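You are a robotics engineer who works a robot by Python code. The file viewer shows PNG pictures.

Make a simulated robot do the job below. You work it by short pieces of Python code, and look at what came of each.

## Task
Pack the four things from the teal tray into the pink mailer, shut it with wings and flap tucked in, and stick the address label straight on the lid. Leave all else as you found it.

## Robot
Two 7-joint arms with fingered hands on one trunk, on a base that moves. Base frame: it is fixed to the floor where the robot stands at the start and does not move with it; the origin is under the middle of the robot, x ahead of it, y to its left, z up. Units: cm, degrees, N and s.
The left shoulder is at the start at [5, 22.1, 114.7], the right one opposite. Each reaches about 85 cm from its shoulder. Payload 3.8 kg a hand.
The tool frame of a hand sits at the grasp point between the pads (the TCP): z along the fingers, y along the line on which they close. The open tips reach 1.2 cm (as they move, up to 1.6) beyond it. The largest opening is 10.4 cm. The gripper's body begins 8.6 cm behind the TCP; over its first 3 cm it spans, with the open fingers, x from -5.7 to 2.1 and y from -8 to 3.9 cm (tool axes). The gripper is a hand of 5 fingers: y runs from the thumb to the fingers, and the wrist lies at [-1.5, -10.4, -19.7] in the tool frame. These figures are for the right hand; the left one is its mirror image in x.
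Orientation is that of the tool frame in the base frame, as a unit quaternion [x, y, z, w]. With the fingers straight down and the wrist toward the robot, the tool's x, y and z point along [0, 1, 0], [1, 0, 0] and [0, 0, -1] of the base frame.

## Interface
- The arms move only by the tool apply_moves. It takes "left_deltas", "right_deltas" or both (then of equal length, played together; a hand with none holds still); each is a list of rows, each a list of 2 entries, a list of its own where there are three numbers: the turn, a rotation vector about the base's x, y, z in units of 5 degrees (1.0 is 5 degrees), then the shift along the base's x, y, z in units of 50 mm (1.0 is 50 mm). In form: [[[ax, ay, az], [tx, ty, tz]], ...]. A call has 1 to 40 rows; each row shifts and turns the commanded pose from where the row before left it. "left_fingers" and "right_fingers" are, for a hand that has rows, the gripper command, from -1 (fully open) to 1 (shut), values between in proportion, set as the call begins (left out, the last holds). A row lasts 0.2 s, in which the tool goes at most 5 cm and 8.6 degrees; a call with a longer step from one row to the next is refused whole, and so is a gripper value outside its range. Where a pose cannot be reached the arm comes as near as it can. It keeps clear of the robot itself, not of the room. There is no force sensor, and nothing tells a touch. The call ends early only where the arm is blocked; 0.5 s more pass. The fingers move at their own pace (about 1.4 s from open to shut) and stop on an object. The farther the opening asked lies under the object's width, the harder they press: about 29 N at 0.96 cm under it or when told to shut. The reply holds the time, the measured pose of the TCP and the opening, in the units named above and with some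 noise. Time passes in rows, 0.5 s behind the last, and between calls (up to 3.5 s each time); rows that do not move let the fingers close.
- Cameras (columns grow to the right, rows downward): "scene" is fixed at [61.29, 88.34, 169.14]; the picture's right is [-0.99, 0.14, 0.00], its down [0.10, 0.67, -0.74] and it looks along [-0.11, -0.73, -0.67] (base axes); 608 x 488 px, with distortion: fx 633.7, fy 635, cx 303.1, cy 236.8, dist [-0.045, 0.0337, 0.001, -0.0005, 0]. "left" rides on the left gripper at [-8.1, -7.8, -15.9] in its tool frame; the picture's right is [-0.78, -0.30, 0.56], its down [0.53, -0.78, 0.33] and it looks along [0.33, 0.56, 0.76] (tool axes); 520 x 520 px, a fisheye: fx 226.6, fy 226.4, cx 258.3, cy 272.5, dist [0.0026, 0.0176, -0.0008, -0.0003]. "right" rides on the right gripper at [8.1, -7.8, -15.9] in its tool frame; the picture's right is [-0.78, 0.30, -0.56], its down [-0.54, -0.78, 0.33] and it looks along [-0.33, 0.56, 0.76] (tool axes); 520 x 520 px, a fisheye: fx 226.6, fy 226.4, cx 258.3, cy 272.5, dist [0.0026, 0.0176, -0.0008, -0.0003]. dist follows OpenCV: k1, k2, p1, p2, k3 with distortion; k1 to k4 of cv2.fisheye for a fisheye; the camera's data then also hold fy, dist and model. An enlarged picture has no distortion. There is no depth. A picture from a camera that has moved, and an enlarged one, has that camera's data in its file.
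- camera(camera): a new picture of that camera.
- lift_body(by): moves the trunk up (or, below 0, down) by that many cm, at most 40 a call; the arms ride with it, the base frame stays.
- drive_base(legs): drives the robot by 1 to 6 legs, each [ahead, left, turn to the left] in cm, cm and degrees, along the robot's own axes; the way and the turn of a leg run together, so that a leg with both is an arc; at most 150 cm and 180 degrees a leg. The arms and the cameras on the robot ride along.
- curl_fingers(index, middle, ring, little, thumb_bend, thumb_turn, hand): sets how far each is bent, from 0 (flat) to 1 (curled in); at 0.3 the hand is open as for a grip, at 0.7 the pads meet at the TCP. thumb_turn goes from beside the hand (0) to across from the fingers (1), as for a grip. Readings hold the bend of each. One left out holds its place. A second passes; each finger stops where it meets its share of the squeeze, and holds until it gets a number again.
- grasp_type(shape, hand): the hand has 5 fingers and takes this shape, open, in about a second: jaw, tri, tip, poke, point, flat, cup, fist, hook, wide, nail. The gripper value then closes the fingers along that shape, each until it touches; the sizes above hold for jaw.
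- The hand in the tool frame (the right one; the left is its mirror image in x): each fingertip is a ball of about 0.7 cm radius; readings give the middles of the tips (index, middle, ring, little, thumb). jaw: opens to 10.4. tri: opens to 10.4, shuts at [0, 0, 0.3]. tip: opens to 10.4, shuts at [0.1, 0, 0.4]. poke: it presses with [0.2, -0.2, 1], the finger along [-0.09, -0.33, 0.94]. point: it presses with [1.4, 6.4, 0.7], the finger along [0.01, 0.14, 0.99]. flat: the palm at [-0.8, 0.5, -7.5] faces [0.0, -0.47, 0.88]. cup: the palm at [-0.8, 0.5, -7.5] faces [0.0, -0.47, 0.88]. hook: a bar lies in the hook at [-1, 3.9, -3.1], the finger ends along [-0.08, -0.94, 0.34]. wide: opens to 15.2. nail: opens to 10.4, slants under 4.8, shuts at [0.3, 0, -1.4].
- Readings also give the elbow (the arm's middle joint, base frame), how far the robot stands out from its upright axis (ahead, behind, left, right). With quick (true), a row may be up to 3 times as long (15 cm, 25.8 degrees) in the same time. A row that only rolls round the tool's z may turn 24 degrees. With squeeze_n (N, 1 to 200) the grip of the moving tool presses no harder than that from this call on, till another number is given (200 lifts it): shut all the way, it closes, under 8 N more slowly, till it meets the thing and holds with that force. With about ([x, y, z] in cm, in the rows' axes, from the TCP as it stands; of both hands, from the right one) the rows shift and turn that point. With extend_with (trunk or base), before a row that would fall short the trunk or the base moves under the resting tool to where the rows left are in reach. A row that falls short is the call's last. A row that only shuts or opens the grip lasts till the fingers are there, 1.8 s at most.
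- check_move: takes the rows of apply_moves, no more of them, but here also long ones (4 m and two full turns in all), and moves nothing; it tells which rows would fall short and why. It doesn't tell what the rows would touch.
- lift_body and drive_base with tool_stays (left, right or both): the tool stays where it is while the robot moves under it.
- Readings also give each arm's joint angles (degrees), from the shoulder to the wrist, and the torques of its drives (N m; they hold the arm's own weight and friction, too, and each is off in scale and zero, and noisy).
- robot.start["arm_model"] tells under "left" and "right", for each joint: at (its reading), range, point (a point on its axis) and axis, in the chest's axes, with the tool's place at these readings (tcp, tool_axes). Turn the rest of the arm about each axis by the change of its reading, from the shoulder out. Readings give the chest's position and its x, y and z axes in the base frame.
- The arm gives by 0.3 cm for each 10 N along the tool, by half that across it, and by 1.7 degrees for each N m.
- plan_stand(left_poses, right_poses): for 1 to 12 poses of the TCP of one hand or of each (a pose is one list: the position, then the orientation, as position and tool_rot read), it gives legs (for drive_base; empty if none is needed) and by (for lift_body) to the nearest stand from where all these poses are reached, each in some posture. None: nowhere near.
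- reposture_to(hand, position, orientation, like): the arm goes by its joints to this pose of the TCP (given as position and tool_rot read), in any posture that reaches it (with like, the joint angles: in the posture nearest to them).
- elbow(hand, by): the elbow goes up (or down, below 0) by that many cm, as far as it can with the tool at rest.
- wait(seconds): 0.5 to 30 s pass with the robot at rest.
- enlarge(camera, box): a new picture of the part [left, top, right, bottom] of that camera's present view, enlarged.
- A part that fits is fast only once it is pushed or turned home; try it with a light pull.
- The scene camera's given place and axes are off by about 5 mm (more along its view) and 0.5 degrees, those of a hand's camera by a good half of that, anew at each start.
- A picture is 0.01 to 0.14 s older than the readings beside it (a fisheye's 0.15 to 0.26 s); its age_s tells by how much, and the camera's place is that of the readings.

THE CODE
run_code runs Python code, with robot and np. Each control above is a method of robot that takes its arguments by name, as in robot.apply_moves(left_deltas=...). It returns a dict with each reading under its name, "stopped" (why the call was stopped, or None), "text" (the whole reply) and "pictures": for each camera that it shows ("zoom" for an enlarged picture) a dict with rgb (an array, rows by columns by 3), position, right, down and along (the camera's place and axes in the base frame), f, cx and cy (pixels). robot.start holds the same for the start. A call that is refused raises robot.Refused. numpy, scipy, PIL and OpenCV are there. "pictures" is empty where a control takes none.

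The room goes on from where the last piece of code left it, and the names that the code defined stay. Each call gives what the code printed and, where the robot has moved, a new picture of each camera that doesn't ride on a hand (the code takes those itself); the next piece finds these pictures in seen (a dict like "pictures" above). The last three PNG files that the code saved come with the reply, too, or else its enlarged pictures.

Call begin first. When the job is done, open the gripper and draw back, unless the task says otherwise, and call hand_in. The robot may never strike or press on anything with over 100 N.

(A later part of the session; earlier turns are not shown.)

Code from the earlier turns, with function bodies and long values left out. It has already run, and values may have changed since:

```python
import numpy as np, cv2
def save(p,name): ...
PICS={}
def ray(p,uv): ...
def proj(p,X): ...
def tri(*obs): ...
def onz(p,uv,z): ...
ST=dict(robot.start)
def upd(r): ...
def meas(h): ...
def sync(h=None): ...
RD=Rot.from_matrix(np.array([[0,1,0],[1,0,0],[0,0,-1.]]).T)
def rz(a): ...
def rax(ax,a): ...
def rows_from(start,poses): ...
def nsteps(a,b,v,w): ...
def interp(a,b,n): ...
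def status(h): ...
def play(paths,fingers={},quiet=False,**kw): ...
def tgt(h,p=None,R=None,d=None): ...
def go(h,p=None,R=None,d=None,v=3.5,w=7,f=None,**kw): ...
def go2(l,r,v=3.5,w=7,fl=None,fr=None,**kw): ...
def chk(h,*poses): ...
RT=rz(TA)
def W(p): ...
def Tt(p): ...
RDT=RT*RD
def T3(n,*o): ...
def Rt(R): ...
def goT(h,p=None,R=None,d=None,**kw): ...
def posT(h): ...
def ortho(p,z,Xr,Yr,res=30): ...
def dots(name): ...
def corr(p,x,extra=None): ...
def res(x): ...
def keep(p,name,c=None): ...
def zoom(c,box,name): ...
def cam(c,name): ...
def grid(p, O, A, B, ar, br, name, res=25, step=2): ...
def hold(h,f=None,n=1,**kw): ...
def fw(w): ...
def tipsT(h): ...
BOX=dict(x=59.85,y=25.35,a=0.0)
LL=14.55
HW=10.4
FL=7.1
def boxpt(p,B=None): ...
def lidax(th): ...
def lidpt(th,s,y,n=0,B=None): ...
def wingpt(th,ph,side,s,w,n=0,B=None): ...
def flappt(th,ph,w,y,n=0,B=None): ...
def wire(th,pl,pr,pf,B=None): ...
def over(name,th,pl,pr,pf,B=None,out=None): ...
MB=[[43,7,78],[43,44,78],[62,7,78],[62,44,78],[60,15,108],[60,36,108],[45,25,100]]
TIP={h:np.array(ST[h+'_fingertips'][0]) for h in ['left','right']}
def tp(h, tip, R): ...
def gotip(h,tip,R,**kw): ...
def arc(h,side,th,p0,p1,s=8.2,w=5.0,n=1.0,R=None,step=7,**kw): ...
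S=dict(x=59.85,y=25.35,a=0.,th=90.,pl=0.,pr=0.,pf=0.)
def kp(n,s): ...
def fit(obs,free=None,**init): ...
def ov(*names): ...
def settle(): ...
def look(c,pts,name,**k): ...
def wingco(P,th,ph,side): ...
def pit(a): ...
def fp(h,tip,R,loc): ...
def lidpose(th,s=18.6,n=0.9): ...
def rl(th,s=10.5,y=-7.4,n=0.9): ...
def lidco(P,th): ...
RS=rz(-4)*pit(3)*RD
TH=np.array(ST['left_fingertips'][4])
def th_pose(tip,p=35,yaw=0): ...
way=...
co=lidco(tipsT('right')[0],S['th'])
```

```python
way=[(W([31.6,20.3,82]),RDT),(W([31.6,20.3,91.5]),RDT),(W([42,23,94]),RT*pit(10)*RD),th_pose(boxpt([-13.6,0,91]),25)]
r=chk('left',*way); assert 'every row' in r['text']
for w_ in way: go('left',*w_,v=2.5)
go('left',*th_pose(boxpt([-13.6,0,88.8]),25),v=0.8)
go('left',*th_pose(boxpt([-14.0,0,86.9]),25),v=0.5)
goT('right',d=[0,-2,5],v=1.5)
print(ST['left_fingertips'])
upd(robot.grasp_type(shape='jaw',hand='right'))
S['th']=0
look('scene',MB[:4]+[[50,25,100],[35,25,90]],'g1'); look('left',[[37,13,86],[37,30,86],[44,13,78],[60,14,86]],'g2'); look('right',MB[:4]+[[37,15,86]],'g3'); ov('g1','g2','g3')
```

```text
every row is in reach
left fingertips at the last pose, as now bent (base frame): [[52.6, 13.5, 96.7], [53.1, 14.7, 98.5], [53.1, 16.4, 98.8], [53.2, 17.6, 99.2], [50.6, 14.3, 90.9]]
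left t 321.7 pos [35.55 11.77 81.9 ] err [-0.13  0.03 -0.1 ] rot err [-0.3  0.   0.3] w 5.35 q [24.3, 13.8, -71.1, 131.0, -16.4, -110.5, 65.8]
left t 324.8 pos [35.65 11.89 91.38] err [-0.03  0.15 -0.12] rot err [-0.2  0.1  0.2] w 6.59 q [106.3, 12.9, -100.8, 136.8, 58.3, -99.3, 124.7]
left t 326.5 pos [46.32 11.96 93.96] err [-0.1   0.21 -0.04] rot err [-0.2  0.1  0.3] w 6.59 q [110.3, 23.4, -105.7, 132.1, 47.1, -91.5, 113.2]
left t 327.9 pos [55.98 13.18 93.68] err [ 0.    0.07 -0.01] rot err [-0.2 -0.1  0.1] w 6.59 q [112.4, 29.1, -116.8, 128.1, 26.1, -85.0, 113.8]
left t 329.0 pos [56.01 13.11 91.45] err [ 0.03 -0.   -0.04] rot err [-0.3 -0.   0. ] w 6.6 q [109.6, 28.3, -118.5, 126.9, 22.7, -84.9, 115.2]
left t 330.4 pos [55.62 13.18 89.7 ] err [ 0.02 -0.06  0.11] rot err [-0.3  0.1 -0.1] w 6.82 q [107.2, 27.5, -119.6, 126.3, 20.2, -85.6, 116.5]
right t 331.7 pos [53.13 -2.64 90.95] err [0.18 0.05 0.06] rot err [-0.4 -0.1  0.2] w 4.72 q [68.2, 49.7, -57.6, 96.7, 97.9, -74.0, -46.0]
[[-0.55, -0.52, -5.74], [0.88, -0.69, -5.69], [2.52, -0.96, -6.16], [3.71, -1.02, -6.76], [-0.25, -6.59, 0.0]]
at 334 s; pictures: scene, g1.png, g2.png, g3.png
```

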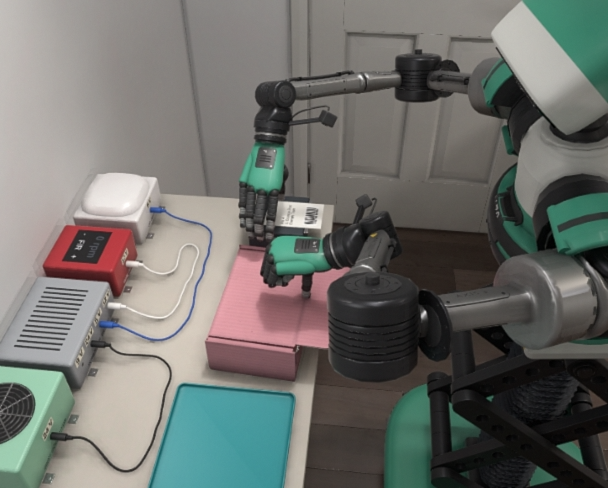

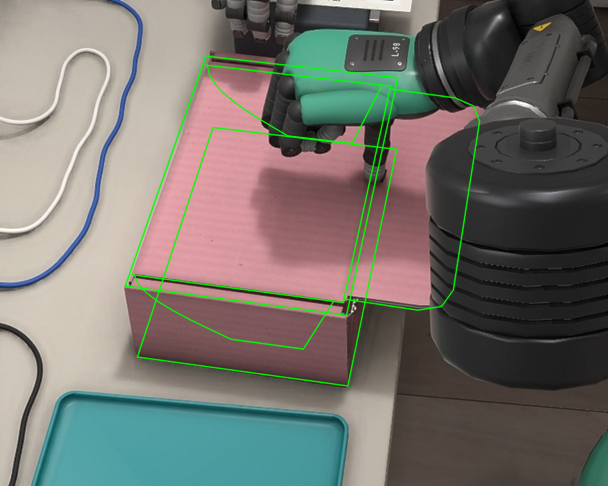

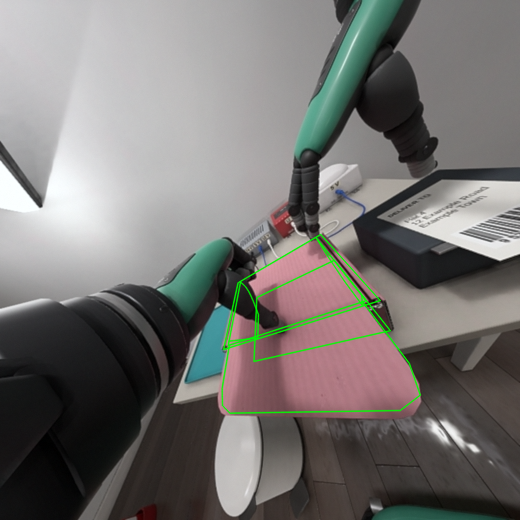

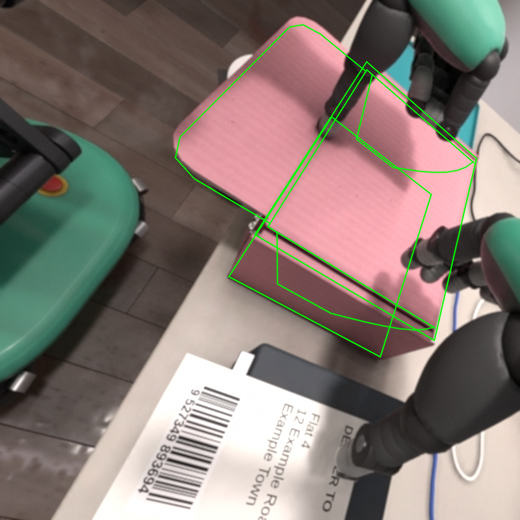

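```python
RH=rz(86)*RD
way=[(W([56,14,92]),RT*RH),(W(boxpt([-2.0,-4.5,90])),RT*RH),(W(boxpt([-2.0,-4.5,86.9])),RT*RH)]
r=chk('right',*way); assert 'every row' in r['text']
go('right',*way[0],f=fw(0.8),squeeze_n=30); go('right',*way[1]); print(ST['right_fingertips'],ST['right_joint torques'])
go('right',*way[2],v=0.6); print(ST['right_fingertips'],ST['right_joint torques'])
go('left',*th_pose(boxpt([-14.5,0,88.2]),25),v=0.6)
go('left',*th_pose(boxpt([-20.2,0,88.8]),25),v=1.2)
print(ST['left_fingertips'][4],ST['right_fingertips'],ST['right_joint torques'])
look('scene',MB[:4]+[[50,25,100],[35,25,90]],'g1'); look('right',[[36,14,78],[36,30,90],[46,14,78],[58,14,88],[46,36,88]],'g3'); 
```

```text
every row is in reach
right fingertips at the last pose, as now bent (base frame): [[61.9, 12.3, 86.6], [63.5, 11.9, 86.5], [65.1, 11.5, 86.9], [66.5, 10.6, 88.7], [58.7, 1.0, 86.7]]
right t 337.3 pos [57.93 -0.35 91.98] err [ 0.21  0.12 -0.02] rot err [-0.3  0.3 -0. ] w 5.21 q [73.3, 38.6, -58.8, 84.1, 96.3, -77.5, -48.4]
right t 338.4 pos [60.63  6.57 90.01] err [0.21 0.06 0.01] rot err [-0.2  0.  -0. ] w 0.94 q [75.3, 28.6, -63.6, 79.0, 92.3, -72.9, -44.2]
[[0.61, 0.77, 0.25], [-1.08, 1.03, 0.28], [-2.74, 1.1, 0.01], [-4.3, 1.27, -1.2], [-0.04, -0.96, 0.23]] [22.5, 0.56, 8.53, 2.89, 0.46, 0.41, -0.02]
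right t 340.1 pos [60.57  6.76 87.41] err [0.15 0.25 0.51] rot err [-0.1 -0.1  0.1] w 0.78 q [72.6, 28.2, -64.0, 77.8, 91.1, -70.7, -46.4]
[[0.64, 1.11, 0.41], [-1.11, 1.15, 0.43], [-2.74, 1.1, 0.01], [-4.3, 1.27, -1.2], [0.01, -1.23, 0.3]] [17.32, 1.19, 5.52, 1.98, -0.06, -0.06, -0.13]
left t 341.1 pos [54.9  13.29 90.88] err [-0.22 -0.1  -0.01] rot err [-0.4 -0.2  0. ] w 6.81 q [108.7, 27.8, -118.8, 128.1, 21.8, -86.8, 116.3]
left t 343.2 pos [49.58 15.11 91.56] err [-0.12 -0.05  0.07] rot err [-0.2 -0.2  0.1] w 6.81 q [107.8, 27.2, -118.4, 137.4, 21.6, -96.3, 119.7]
[-0.52, -6.49, 0.01] [[0.57, 1.11, 0.3], [-1.11, 1.15, 0.43], [-2.74, 1.1, 0.01], [-4.3, 1.27, -1.2], [0.01, -1.23, 0.3]] [18.25, 0.99, 5.52, 2.17, -0.08, 0.13, -0.13]
at 344 s; pictures: scene, g1.png, g3.png
```

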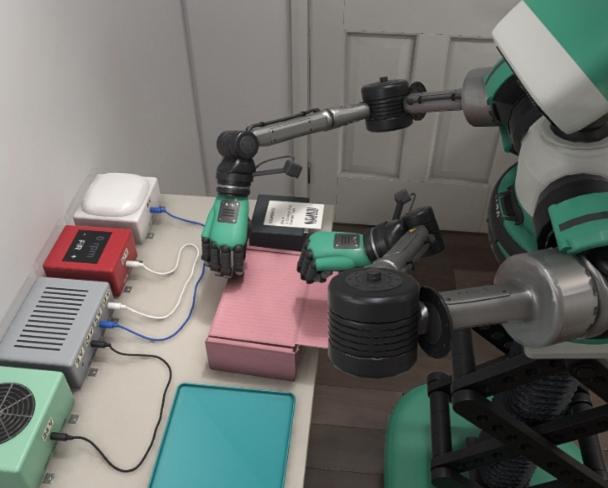

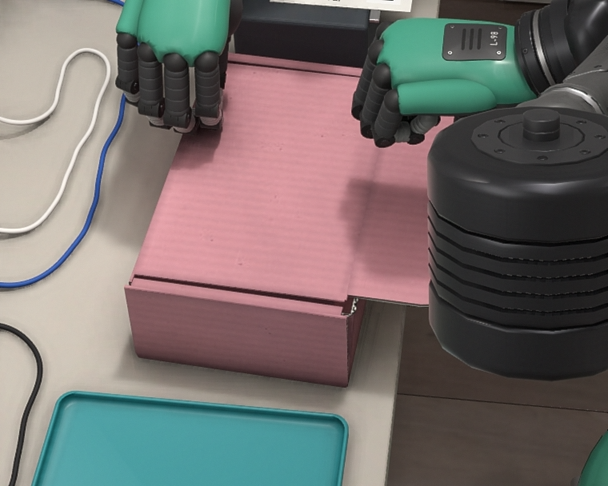

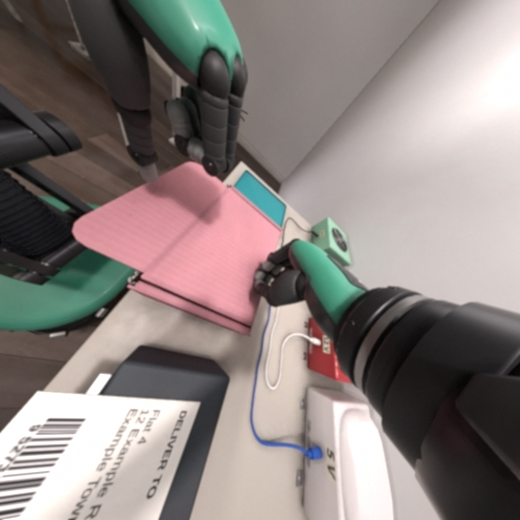

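```python
print(ST['left_elbow'])
r=upd(robot.elbow(hand='left',by=-25)); print(r['text'][:300],ST['left_elbow'],r['stopped']); status('left')
look('scene',MB[:4]+[[50,25,100],[35,25,90]],'g1');
```

```text
[47.5, 47.26, 117.97]
t: 345.9
left_position: [49.62, 15.06, 91.46]
left_tool_rot: [0.771, 0.598, 0.132, 0.173]
left_grip_width: 6.81
left_shape: fingers
left_bend: [1.0, 1.0, 1.0, 1.0, 0.33, 0.96]
left_fingertips: [[-0.55, -0.52, -5.74], [0.88, -0.69, -5.69], [2.52, -0.96, -6.16], [3.71, -1.02, -6.76], [-0.52, -6.49, 0. [37.24, 51.8, 93.19] None
left t 345.9 pos [49.62 15.06 91.46] err [-0.08 -0.1  -0.03] rot err [-0.2 -0.1  0.1] w 6.81 q [42.6, 30.5, -67.7, 137.4, -15.3, -99.5, 68.0]
at 346 s; pictures: scene, g1.png
```

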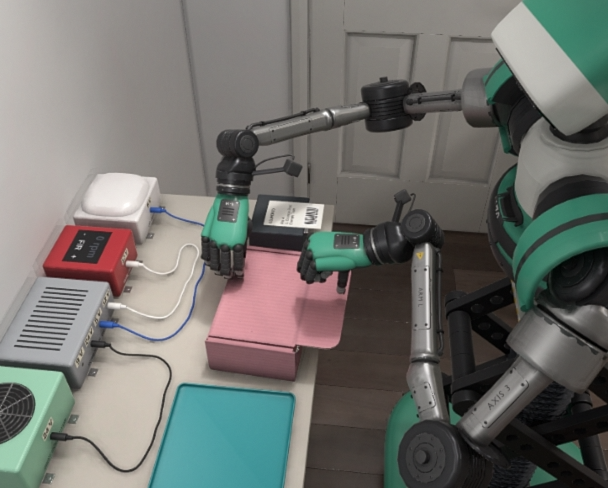

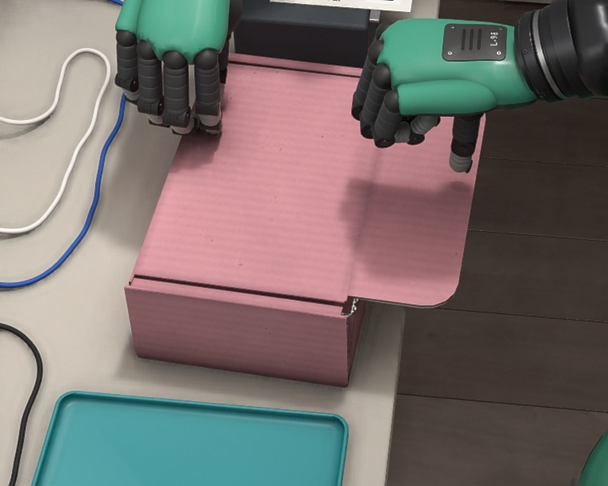

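```python
TH=np.array([-0.4,-6.5,0.0]); HZ=85.95
def thD(psi): return float(np.degrees((0.45*np.tan(np.radians(min(psi,68)))+0.1)/14.55))
def Dpose(psi,w=5.4,n=0.85):
    t=thD(psi); return th_pose(flappt(t,psi+t,w,0,n),np.interp(psi,[0,70],[25,40]))
P=[Dpose(a) for a in np.linspace(-12,50,16)]
r=chk('left',*P,Dpose(65),Dpose(85)); assert 'every row' in r['text']
play({'left':P}); print(ST['left_fingertips'][4],tipsT('left')[4],ST['right_joint torques'])
S.update(th=2,pf=45)
look('scene',MB[:4]+[[50,25,95],[35,25,90]],'g1'); look('left',[[37,13,86],[37,30,86],[44,13,78],[52,14,88]],'g2'); cam('right','g3'); ov('g1','g2','g3')
```

```text
every row is in reach
left fingertips at the last pose, as now bent (base frame): [[49.4, 14.6, 90.1], [49.6, 16.0, 89.9], [49.5, 17.7, 90.1], [49.5, 19.0, 90.4], [48.5, 14.9, 81.8]]
left t 350.1 pos [51.   14.92 87.09] err [-0.18 -0.09  0.3 ] rot err [-0.2  0.5 -0. ] w 6.79 q [37.8, 34.7, -75.5, 131.2, -33.4, -88.3, 77.4]
[-0.48, -6.42, -0.04] [40.37 26.71 83.42] [16.74, 0.64, 4.64, 2.36, 0.06, -0.21, -0.07]
at 351 s; pictures: scene, g1.png, g2.png, g3.png
```

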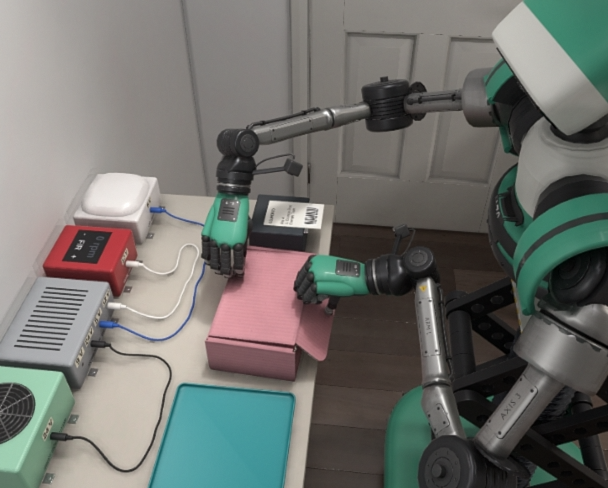

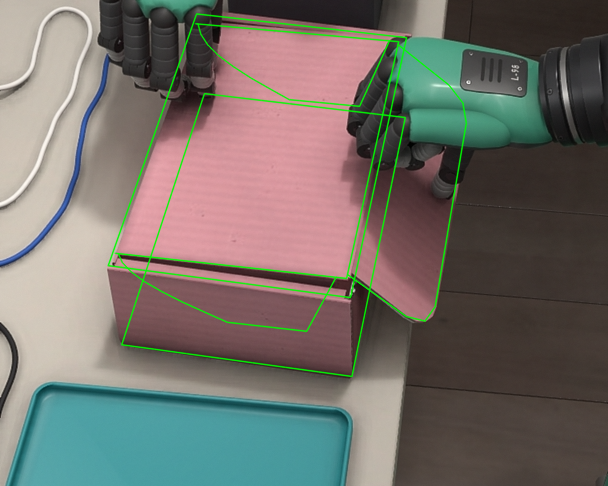

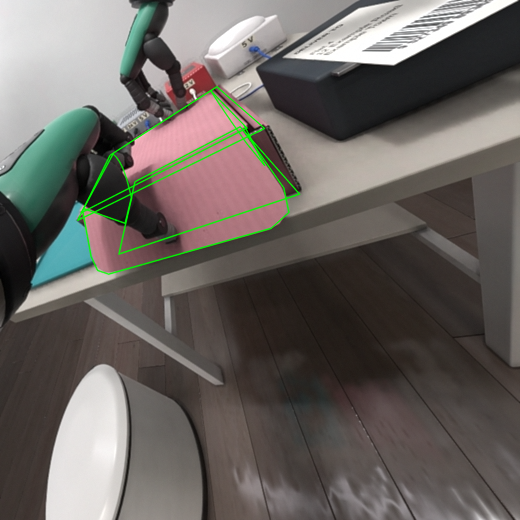

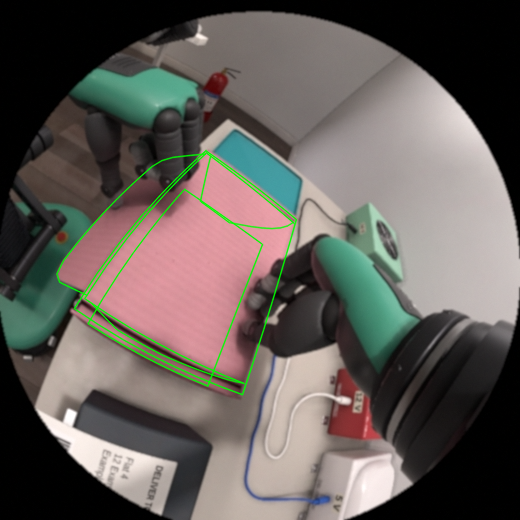

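```python
print(ST['left_joint torques'])
goT('right',d=[0,0,0.15],v=0.2)
play({'left':[Dpose(a,w) for a,w in zip(np.linspace(53,66,6),np.linspace(5.35,5.0,6))]}); print(ST['left_fingertips'][4],tipsT('left')[4],ST['left_joint torques'],ST['right_joint torques'])
S.update(th=4,pf=63)
look('scene',MB[:4]+[[50,25,95],[35,25,90]],'g1'); look('left',[[39,13,86],[39,24,86],[44,13,78],[50,14,88]],'g2'); ov('g1','g2')
```

```text
[6.47, 0.33, 4.05, 2.46, -0.39, 0.03, -0.09]
right t 351.4 pos [60.52  6.58 87.49] err [0.1  0.07 0.44] rot err [-0.2 -0.1  0.1] w 0.57 q [72.6, 28.2, -63.9, 77.8, 91.2, -70.8, -46.3]
left t 353.0 pos [51.82 14.43 86.96] err [-0.41 -0.22  0.02] rot err [-0.1  0.8 -0.4] w 7.04 q [38.0, 34.7, -76.3, 129.1, -36.8, -86.0, 79.1]
[-0.51, -6.94, -0.22] [40.97 26.45 82.83] [8.84, 0.65, 6.1, 3.1, -1.37, 0.12, -0.03] [17.54, 1.35, 5.04, 2.4, -0.07, -0.52, -0.1]
at 353 s; pictures: scene, g1.png, g2.png
```

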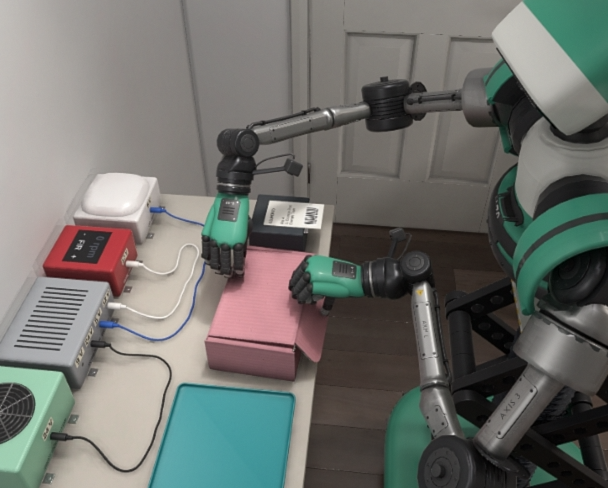

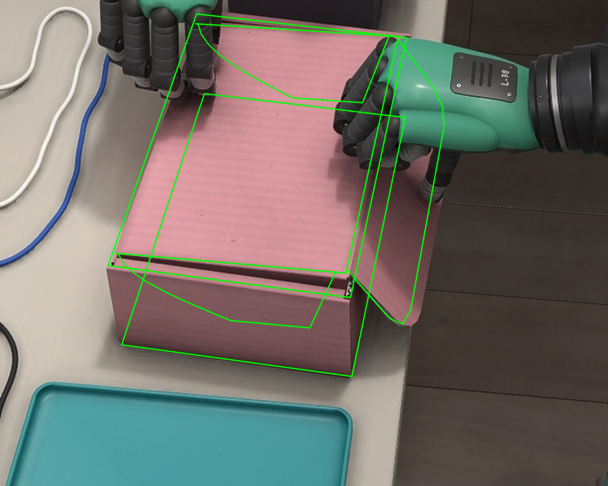

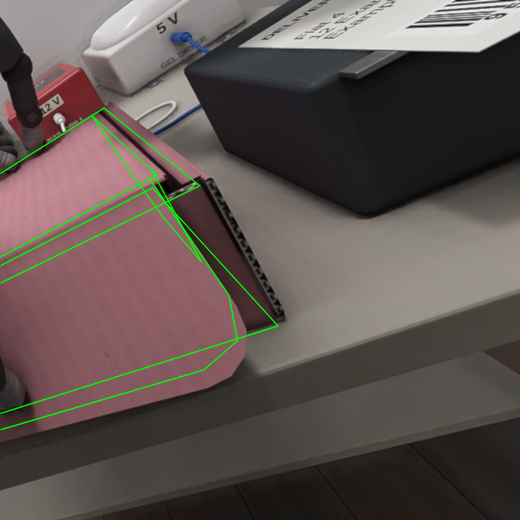

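```python
def Fpose(th,ph,w=5.0,n=0.85,p=40,y=0): return th_pose(flappt(th,ph,w,y,n),p)
play({'left':[Fpose(t,ph,w) for t,ph,w in zip(np.linspace(5,9,8),np.linspace(73,88,8),np.linspace(5.0,4.9,8))]}); print(ST['left_fingertips'][4],tipsT('left')[4],ST['left_joint torques'],ST['right_joint torques']); status('right')
S.update(th=6,pf=74)
look('scene',MB[:4]+[[50,25,95],[35,25,90]],'g1'); look('left',[[39,13,86],[39,24,86],[44,13,78],[50,14,88]],'g2'); ov('g1','g2')
```

```text
left t 355.4 pos [53.   14.28 87.54] err [-0.29 -0.02 -0.22] rot err [0.2 0.6 0.1] w 7.03 q [38.8, 34.1, -75.4, 128.0, -36.7, -85.5, 78.6]
[-0.31, -6.88, -0.22] [42.28 26.78 83.34] [9.75, -0.14, 7.85, 4.42, -1.57, 0.23, 0.04] [16.01, -0.17, 4.92, 2.43, 0.48, -0.49, -0.03]
right t 355.4 pos [60.69  6.6  87.43] err [0.27 0.09 0.38] rot err [-0.1 -0.2 -0. ] w 0.69 q [72.7, 28.2, -63.9, 77.7, 91.1, -70.7, -46.4]
at 356 s; pictures: scene, g1.png, g2.png
```

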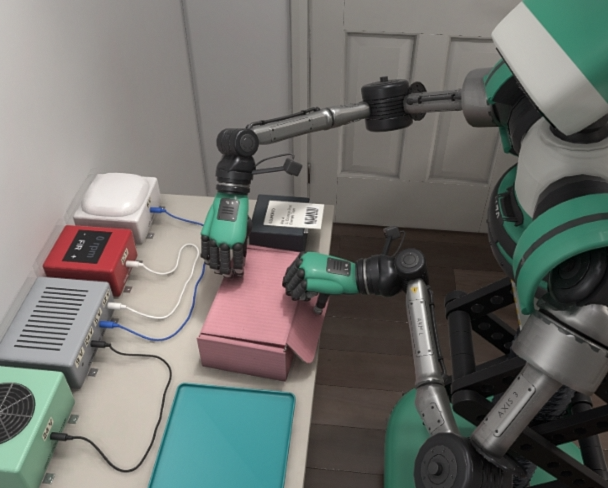

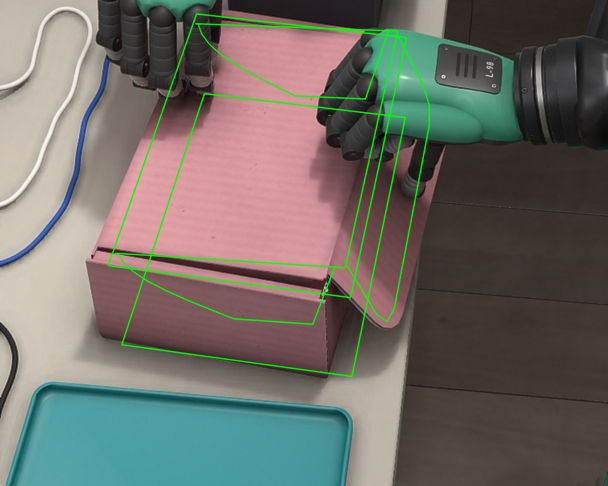

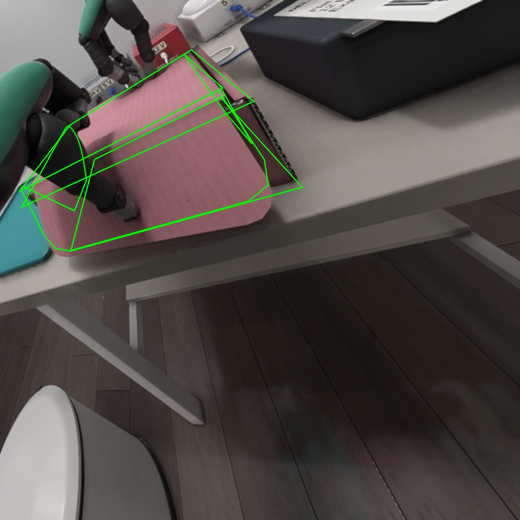

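```python
for tip,p in [([40.3,26.5,84],38),([38.8,26.5,87],30),([41,26.5,92],22),([43,26.5,101],20)]:
    go('left',*th_pose(tip,p),v=1.5)
look('scene',MB[:4]+[[50,25,95],[35,25,90]],'g2')
goT('right',d=[0,0,1.2],v=0.15); goT('right',d=[1.5,0,4],v=1)
goT('right',[62,16,94],f=-1.0)
look('scene',MB[:4]+[[50,25,99],[37,25,90]],'g1'); look('left',[[38,13,94],[38,36,94],[44,13,78],[60,12,86]],'g4'); look('right',[[38,13,94],[42,36,94],[44,13,78],[60,12,80],[61,36,86]],'g3')
```

```text
left t 356.8 pos [50.71 14.55 87.76] err [-0.   -0.12 -0.24] rot err [-0.1  0.1 -0.1] w 6.73 q [38.0, 34.0, -76.9, 131.4, -36.9, -88.9, 77.6]
left t 357.7 pos [49.74 14.9  90.08] err [-0.01 -0.02 -0.17] rot err [-0.   0.3  0.3] w 6.69 q [39.2, 31.5, -70.5, 136.2, -24.5, -95.6, 69.9]
left t 359.0 pos [52.14 14.18 94.35] err [-0.12 -0.09 -0.08] rot err [-0.1 -0.1  0.2] w 6.69 q [45.4, 25.9, -59.7, 134.0, -7.0, -101.6, 61.8]
left t 360.8 pos [ 54.19  13.71 103.21] err [-0.09 -0.04 -0.01] rot err [-0.5 -0.   0.1] w 6.69 q [56.1, 17.9, -49.2, 130.9, 4.6, -111.5, 53.7]
right t 363.4 pos [60.72  6.54 88.19] err [ 0.3   0.03 -0.06] rot err [-0.2 -0.1 -0. ] w 0.68 q [73.3, 28.1, -63.6, 77.9, 91.2, -71.6, -45.8]
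right t 364.9 pos [62.03  6.12 92.02] err [ 0.16 -0.01 -0.23] rot err [-0.2 -0.1 -0. ] w 0.82 q [77.4, 25.9, -61.8, 74.3, 92.6, -75.7, -45.7]
right t 365.9 pos [64.2   0.15 93.93] err [ 0.17  0.18 -0.07] rot err [-0.2 -0.1 -0. ] w 8.75 q [80.4, 26.0, -58.8, 63.3, 95.2, -81.3, -55.2]
at 366 s; pictures: scene, g1.png, g4.png, g3.png
```

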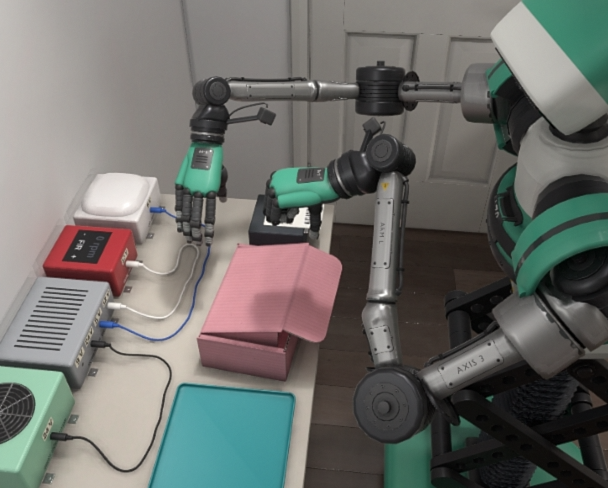

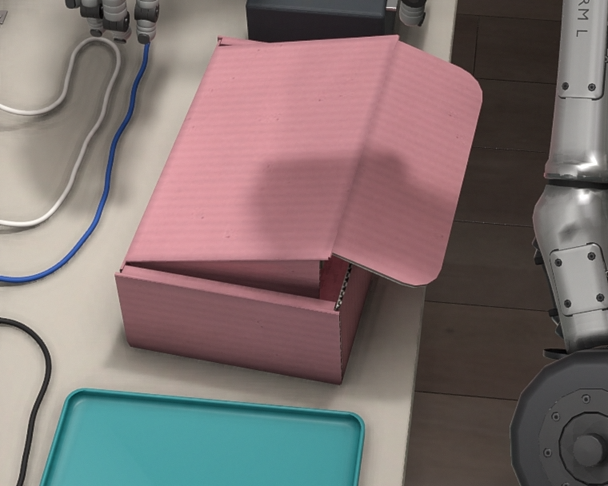

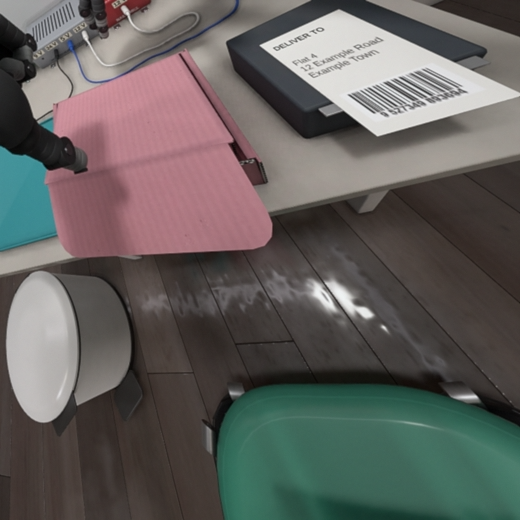

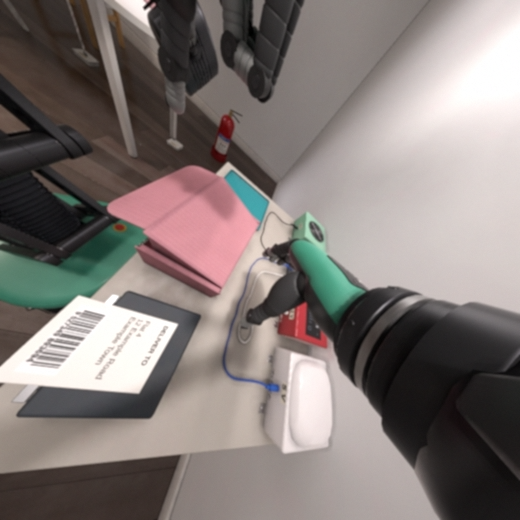

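```python
fit({'g1':{'FLt':(339,311),'FLb':(340,384),'BLt':(116,271),'BLb':(128,345),'lidL':(331,258),'BRt':(219,38),'lidR':(398,36),'fL':(434,280),'fR':(478,80)},
     'g4':{'FRt':(260,160),'FRb':(267,182),'BRt':(185,49),'lidR':(233,142),'lidL':(46,181),'fR':(269,240),'fL':(68,252)}},free=['x','y','a','th','pf'],th=17,pf=30)
ov('g1','g3','g4'); print([kp(k,S).round(1) for k in ['FLt','FRt','BLt','BRt']])
```

```text
{'x': 59.91, 'y': 25.07, 'a': -6.52, 'th': 14.33, 'pl': 96.23, 'pr': 89.79, 'pf': 32.43} rms 0.16
[array([46.4, 38.1, 86. ]), array([43.8, 15.4, 86. ]), array([61.4, 36.4, 86. ]), array([58.8, 13.7, 86. ])]
at 366 s; pictures: g1.png, g3.png, g4.png
```

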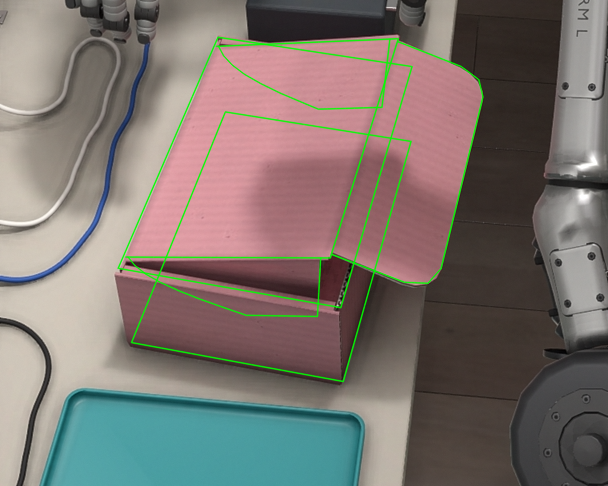

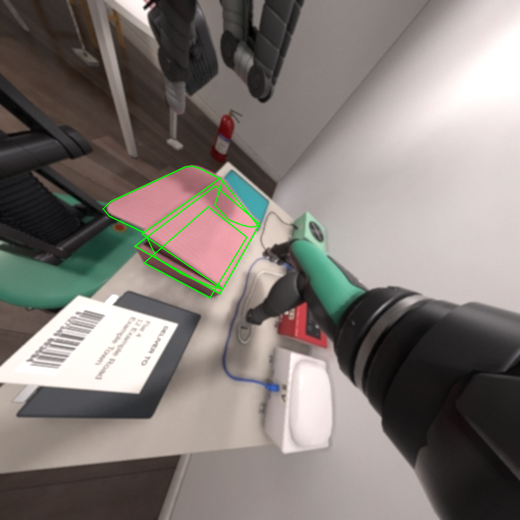

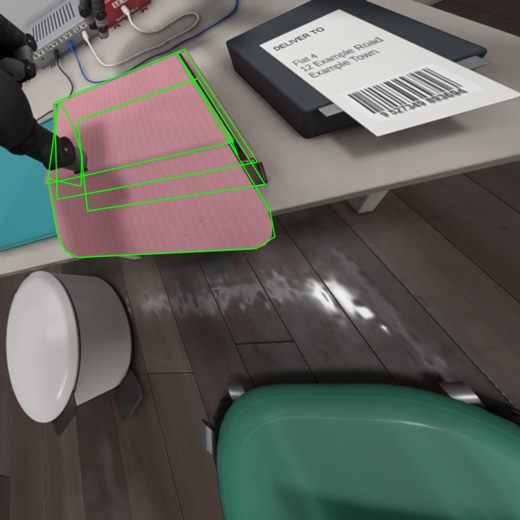

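```python
RB=rz(87)*RD
wayR=[(W([63.5,24.5,91]),RT*RB),(W([63.2,24.5,85.3]),RT*RB),(W([61.9,24.5,85.3]),RT*RB)]
r=chk('right',*wayR); assert 'every row' in r['text']
for w_,v in zip(wayR,(3,1.5,0.5)): go('right',*w_,v=v)
FACE=np.array([1.3,3.4,-3.5])
def fist(P,p=14,yaw=-2): return fp('left',P,rz(yaw)*pit(p)*RD,FACE)
way=[fist([45,22,100],8),fist([37.3,22,94],5),fist([37.3,22,87.6],12)]
r=chk('left',*way,fist([40,23,87.4]),fist([46,23,87.2]))
```

```text
every row is in reach
right fingertips at the last pose, as now bent (base frame): [[67.4, 14.0, 84.9], [69.1, 13.6, 84.8], [70.6, 13.1, 85.2], [72.1, 12.5, 87.1], [64.5, 2.6, 85.0]]
right t 367.8 pos [67.79  7.98 90.75] err [ 0.18  0.16 -0.25] rot err [-0.2 -0.1  0. ] w 9.99 q [81.9, 11.5, -62.4, 49.6, 92.3, -75.9, -57.0]
right t 369.2 pos [67.58  7.93 85.27] err [ 0.26  0.03 -0.03] rot err [-0.2 -0.1  0. ] w 9.99 q [77.1, 10.4, -62.5, 46.8, 90.7, -72.1, -61.3]
right t 371.0 pos [66.32  8.34 85.2 ] err [ 0.26  0.12 -0.1 ] rot err [-0.2 -0.1  0. ] w 9.99 q [76.1, 14.1, -64.7, 54.0, 91.7, -70.6, -57.5]
every row is in reach
left fingertips at the last pose, as now bent (base frame): [[45.5, 10.1, 88.5], [45.7, 11.6, 88.3], [45.8, 13.3, 88.7], [46.0, 14.4, 89.2], [41.5, 11.6, 81.4]]
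at 371 s; pictures: scene
```

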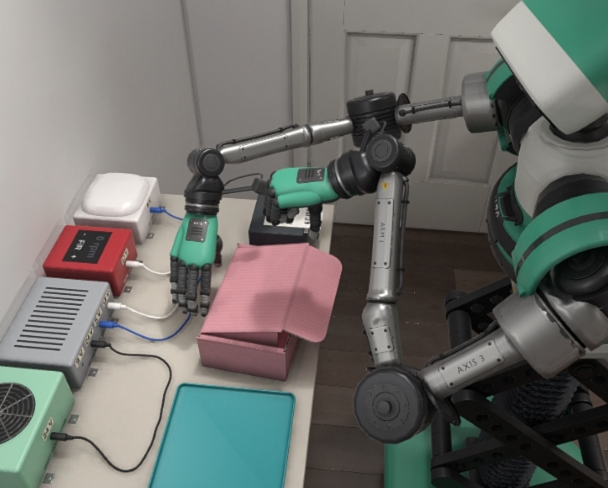

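```python
for w_,v in zip(way,(3,2.5,1.5)): go('left',*w_,v=v)
print(tipsT('right'),ST['left_elbow'])
look('scene',MB[:4]+[[50,25,95],[30,25,90],[66,30,86]],'g1'); look('left',[[36,14,88],[38,26,88],[44,13,78],[50,14,90],[35,22,92]],'g2'); look('right',[[33,22,94],[33,22,82],[44,13,78],[50,14,90],[44,36,90]],'g3');
```

```text
left t 372.4 pos [45.96  9.52 96.16] err [ 0.02 -0.08  0.1 ] rot err [-0.3  0.2  0.2] w 6.69 q [65.9, 16.4, -68.1, 128.5, 20.4, -115.3, 76.6]
left t 373.7 pos [38.11 11.36 89.99] err [-0.19 -0.23 -0.23] rot err [-0.1 -0.1  0.3] w 6.69 q [72.4, 17.9, -87.8, 135.8, 25.5, -115.2, 98.8]
left t 375.8 pos [38.68 11.3  83.4 ] err [-0.08 -0.15 -0.07] rot err [-0.3  0.1  0.3] w 6.69 q [70.3, 18.6, -102.5, 131.9, 9.2, -109.6, 104.6]
[[61.82 30.51 84.92]
 [63.49 30.49 84.82]
 [65.07 30.43 85.25]
 [66.73 30.21 87.16]
 [61.76 18.69 85.09]] [44.78, 43.33, 100.68]
at 376 s; pictures: scene, g1.png, g2.png, g3.png
```

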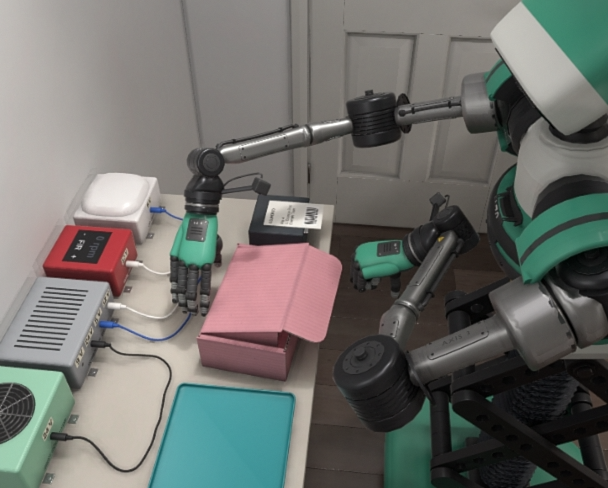

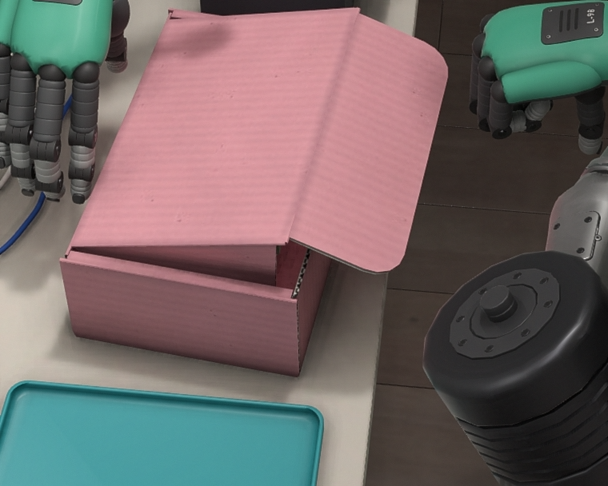

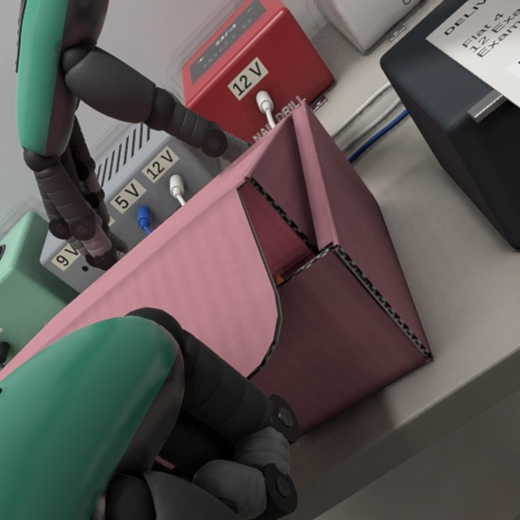

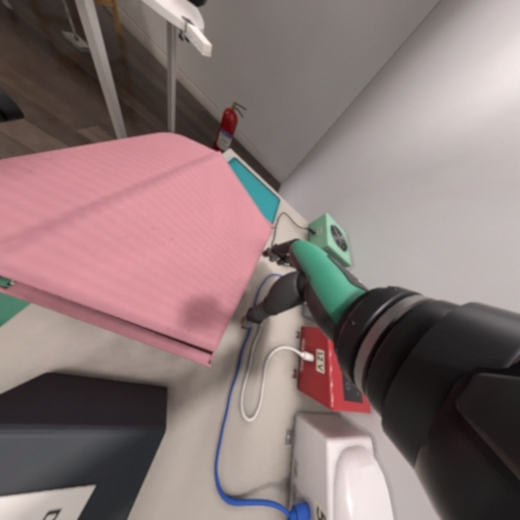

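```python
def ontool(name,uv,h,x):
    p,Rr=meas(h); o,d=ray(PICS[name],uv); o=Rr.inv().apply(o-p); d=Rr.inv().apply(d); return (o+d*(x-o[0])/d[0]).round(2)
print('PIP',ontool('g2',(284,417),'left',-1.7),'DIP',ontool('g2',(283,486),'left',-1.5),'MCP',ontool('g2',(150,330),'left',-1.2))
print('flap tip',flappt(S['th'],S['pf'],FL,-4))
go('left',*fist([39,22.5,87.7],14),v=0.8)
go('left',*fist([41.7,23,87.7],14),v=0.4)
print(ST['left_joint torques'],tipsT('right')[[0,4]])
look('scene',MB[:4]+[[50,25,95],[33,25,90],[66,30,86]],'g1'); look('left',[[39,14,88],[41,26,88],[44,13,78],[52,14,92],[38,22,92]],'g2'); 
```

```text
PIP [-1.7   2.41 -2.64] DIP [-1.5  -0.31 -3.63] MCP [-1.2   3.58 -7.41]
flap tip [38.74313409 23.46526642 87.34454166]
left t 377.3 pos [40.66 11.5  83.43] err [-0.01  0.03 -0.05] rot err [-0.1 -0.   0.3] w 6.69 q [72.3, 20.5, -103.4, 131.2, 8.4, -107.1, 104.5]
left t 379.0 pos [43.08 11.19 83.32] err [-0.33 -0.09 -0.16] rot err [-0.1 -0.2  0.2] w 6.69 q [73.2, 22.8, -101.7, 129.1, 9.1, -102.8, 102.3]
[11.57, 0.58, 8.36, 1.74, -1.22, -0.29, -0.03] [[61.93 30.52 85.  ]
 [61.82 18.69 85.07]]
at 380 s; pictures: scene, g1.png, g2.png
```

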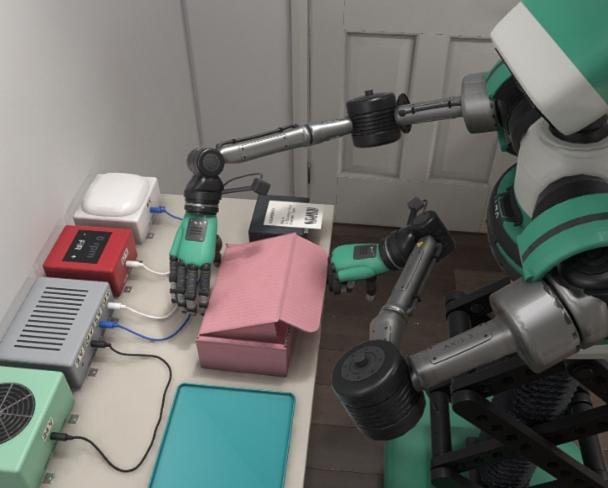

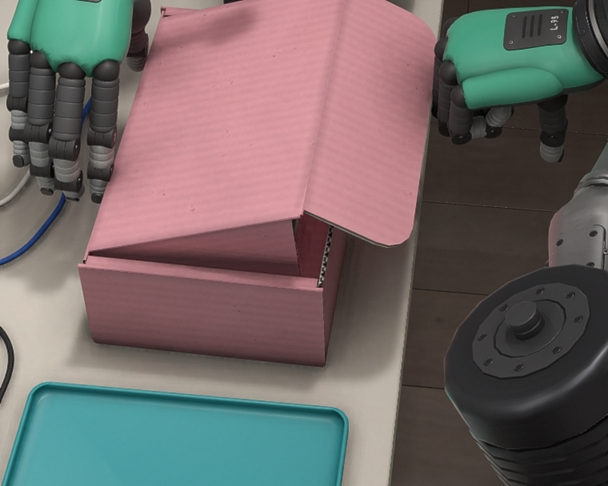

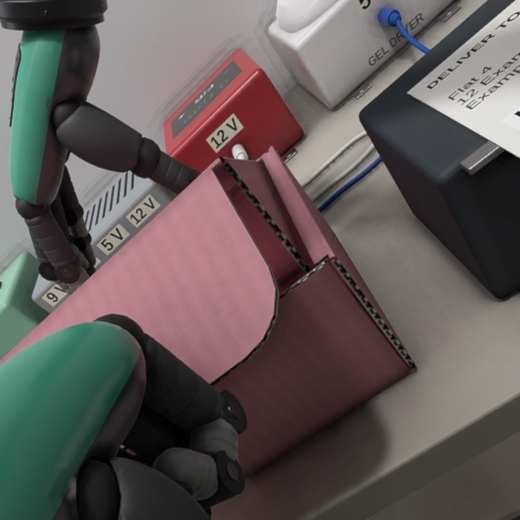

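```python
fit({'g1':{'FLt':(323,289),'FLb':(325,366),'BLt':(80,265),'BLb':(95,343),'lidL':(303,212),'BRt':(161,8),'fL':(403,243)},
     'g2':{'FRt':(333,257),'FRb':(416,369),'BRt':(272,146),'lidR':(218,157)}},free=['x','y','a','th','pf'],th=22,pf=55)
print('flap tip',flappt(S['th'],S['pf'],FL,-2), 'wall',boxpt([-15,-2,HZ]))
go('left',*fist([44.2,23,87.5],14),v=0.4)
print(ST['left_joint torques'],tipsT('right')[[0,4]])
look('scene',MB[:4]+[[50,25,95],[33,25,90],[66,30,86]],'g1'); look('left',[[42,14,88],[43,26,88],[45,13,78],[54,14,94],[40,22,92]],'g2'); 
```

```text
{'x': 61.05, 'y': 25.64, 'a': -1.22, 'th': 21.54, 'pl': 96.23, 'pr': 89.79, 'pf': 46.86} rms 0.11
flap tip [41.0556657  24.06600824 88.25535447] wall [46.00609635 23.96074711 85.95      ]
left t 382.4 pos [45.71 10.48 83.26] err [-0.12 -0.17 -0.02] rot err [-0.3 -0.3  0.2] w 6.69 q [74.8, 23.8, -100.8, 126.0, 10.7, -98.6, 101.1]
[12.01, 0.5, 8.74, 1.74, -1.24, -0.4, -0.07] [[61.87 29.72 84.83]
 [61.9  18.76 85.22]]
at 383 s; pictures: scene, g1.png, g2.png
```

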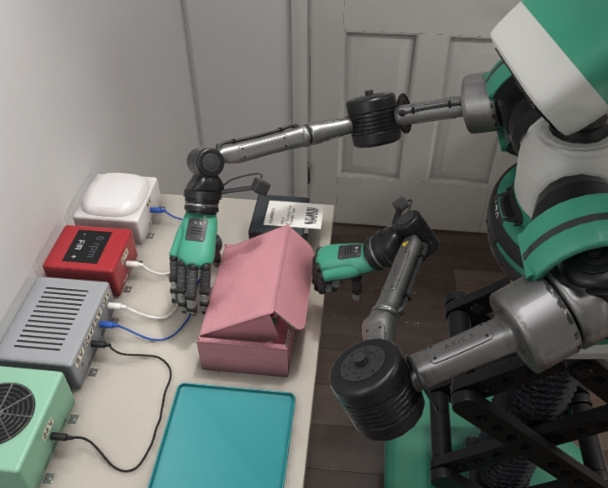

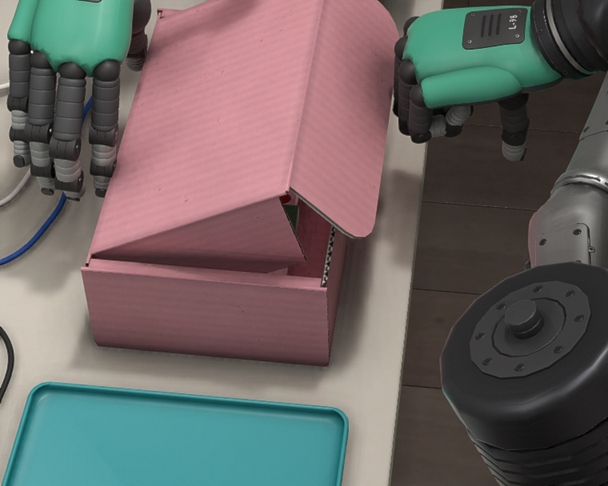

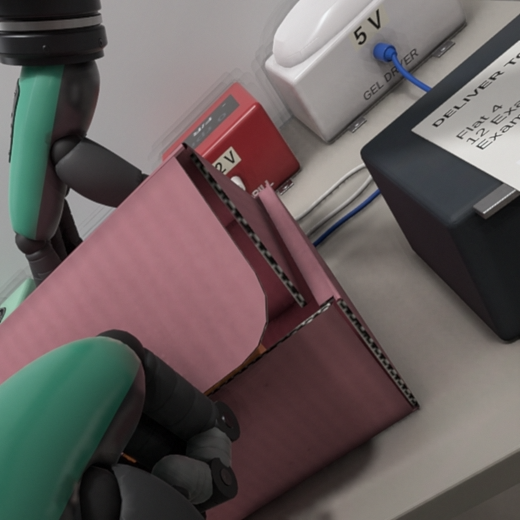

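```python
def boxpt(p,B=None):
    B=B or BOX; p=np.array(p,float); b=B.get('b',0.)
    if b: p=rax([0,1,0],b).apply(p-[0,0,77.85])+[0,0,77.85]
    return rz(B['a']).apply(p)+np.array([B['x'],B['y'],0])
S['b']=0.
def kp(n,s):
    B=dict(x=s['x'],y=s['y'],a=s['a'],b=s['b'])
    if n[0] in 'FB' and len(n)==3: return boxpt([-14.95 if n[0]=='F' else .15,11.65 if n[1]=='L' else -11.65,HZ if n[2]=='t' else 77.85],B)
    sd=1 if 'L' in n else -1; ph=s['pl'] if sd>0 else s['pr']
    if n in('lidL','lidR'): return lidpt(s['th'],LL,sd*HW,0,B)
    if n in('wL','wR'): return wingpt(s['th'],ph,sd,11.5,6.9,0,B)
    if n in('fL','fR'): return flappt(s['th'],s['pf'],6.5,sd*9.5,0,B)
_fit=fit
def fit(*a,**k): _fit(*a,**k); BOX['b']=S['b']
fit({'g1':{'FLt':(327,288),'FLb':(329,366),'BLt':(82,268),'BLb':(98,345),'lidL':(289,190),'BRt':(158,11),'fL':(369,234),'wL':(305,259)},
     'g2':{'FRt':(339,298),'FRb':(419,408),'BRt':(268,183),'lidR':(183,143),'wR':(304,304)}},free=['x','y','a','b','th','pf','pl','pr'],th=30,pf=75)
print('flap tip',flappt(S['th'],S['pf'],FL,-2), 'wall',boxpt([-15,-2,HZ])); ov('g1','g2')
```

```text
{'x': 61.01, 'y': 25.83, 'a': -0.25, 'th': 29.92, 'pl': 97.76, 'pr': 90.99, 'pf': 73.61, 'b': 0.34} rms 0.05
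flap tip [43.31414501 23.90968707 88.40739532] wall [46.04503598 23.89785741 86.03908488]
at 383 s; pictures: g1.png, g2.png
```

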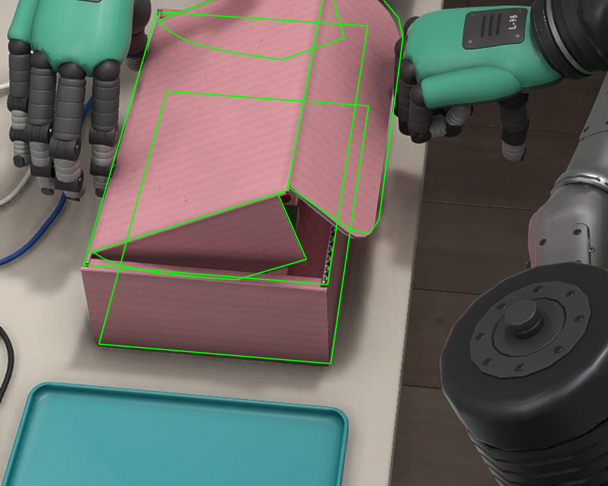

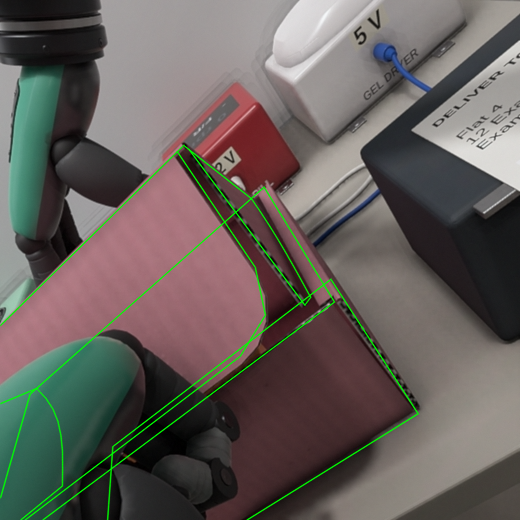

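```python
go('left',*fist([45.5,23,88.5],12),v=0.4)
go('left',*fist([47.3,23,88.6],10),v=0.35)
print(ST['left_joint torques'],tipsT('right')[[0,4]])
look('scene',MB[:4]+[[50,25,99],[37,25,90],[66,30,86]],'g1'); look('left',[[44,14,88],[45,26,88],[45,13,78],[54,14,97],[42,22,92]],'g2'); 
```

```text
left t 384.3 pos [46.72 10.28 84.32] err [-0.23 -0.09 -0.05] rot err [-0.4 -0.5 -0.1] w 6.69 q [75.8, 24.8, -97.8, 125.2, 14.6, -96.7, 98.5]
left t 385.7 pos [48.43  9.79 84.54] err [-0.13 -0.17 -0.02] rot err [-0.5 -0.3  0.5] w 6.69 q [76.2, 25.3, -95.1, 122.6, 18.4, -94.2, 96.1]
[12.52, -0.17, 9.14, 1.64, -1.28, -0.3, 0.02] [[61.83 29.86 84.74]
 [61.86 18.81 85.  ]]
at 387 s; pictures: scene, g1.png, g2.png
```

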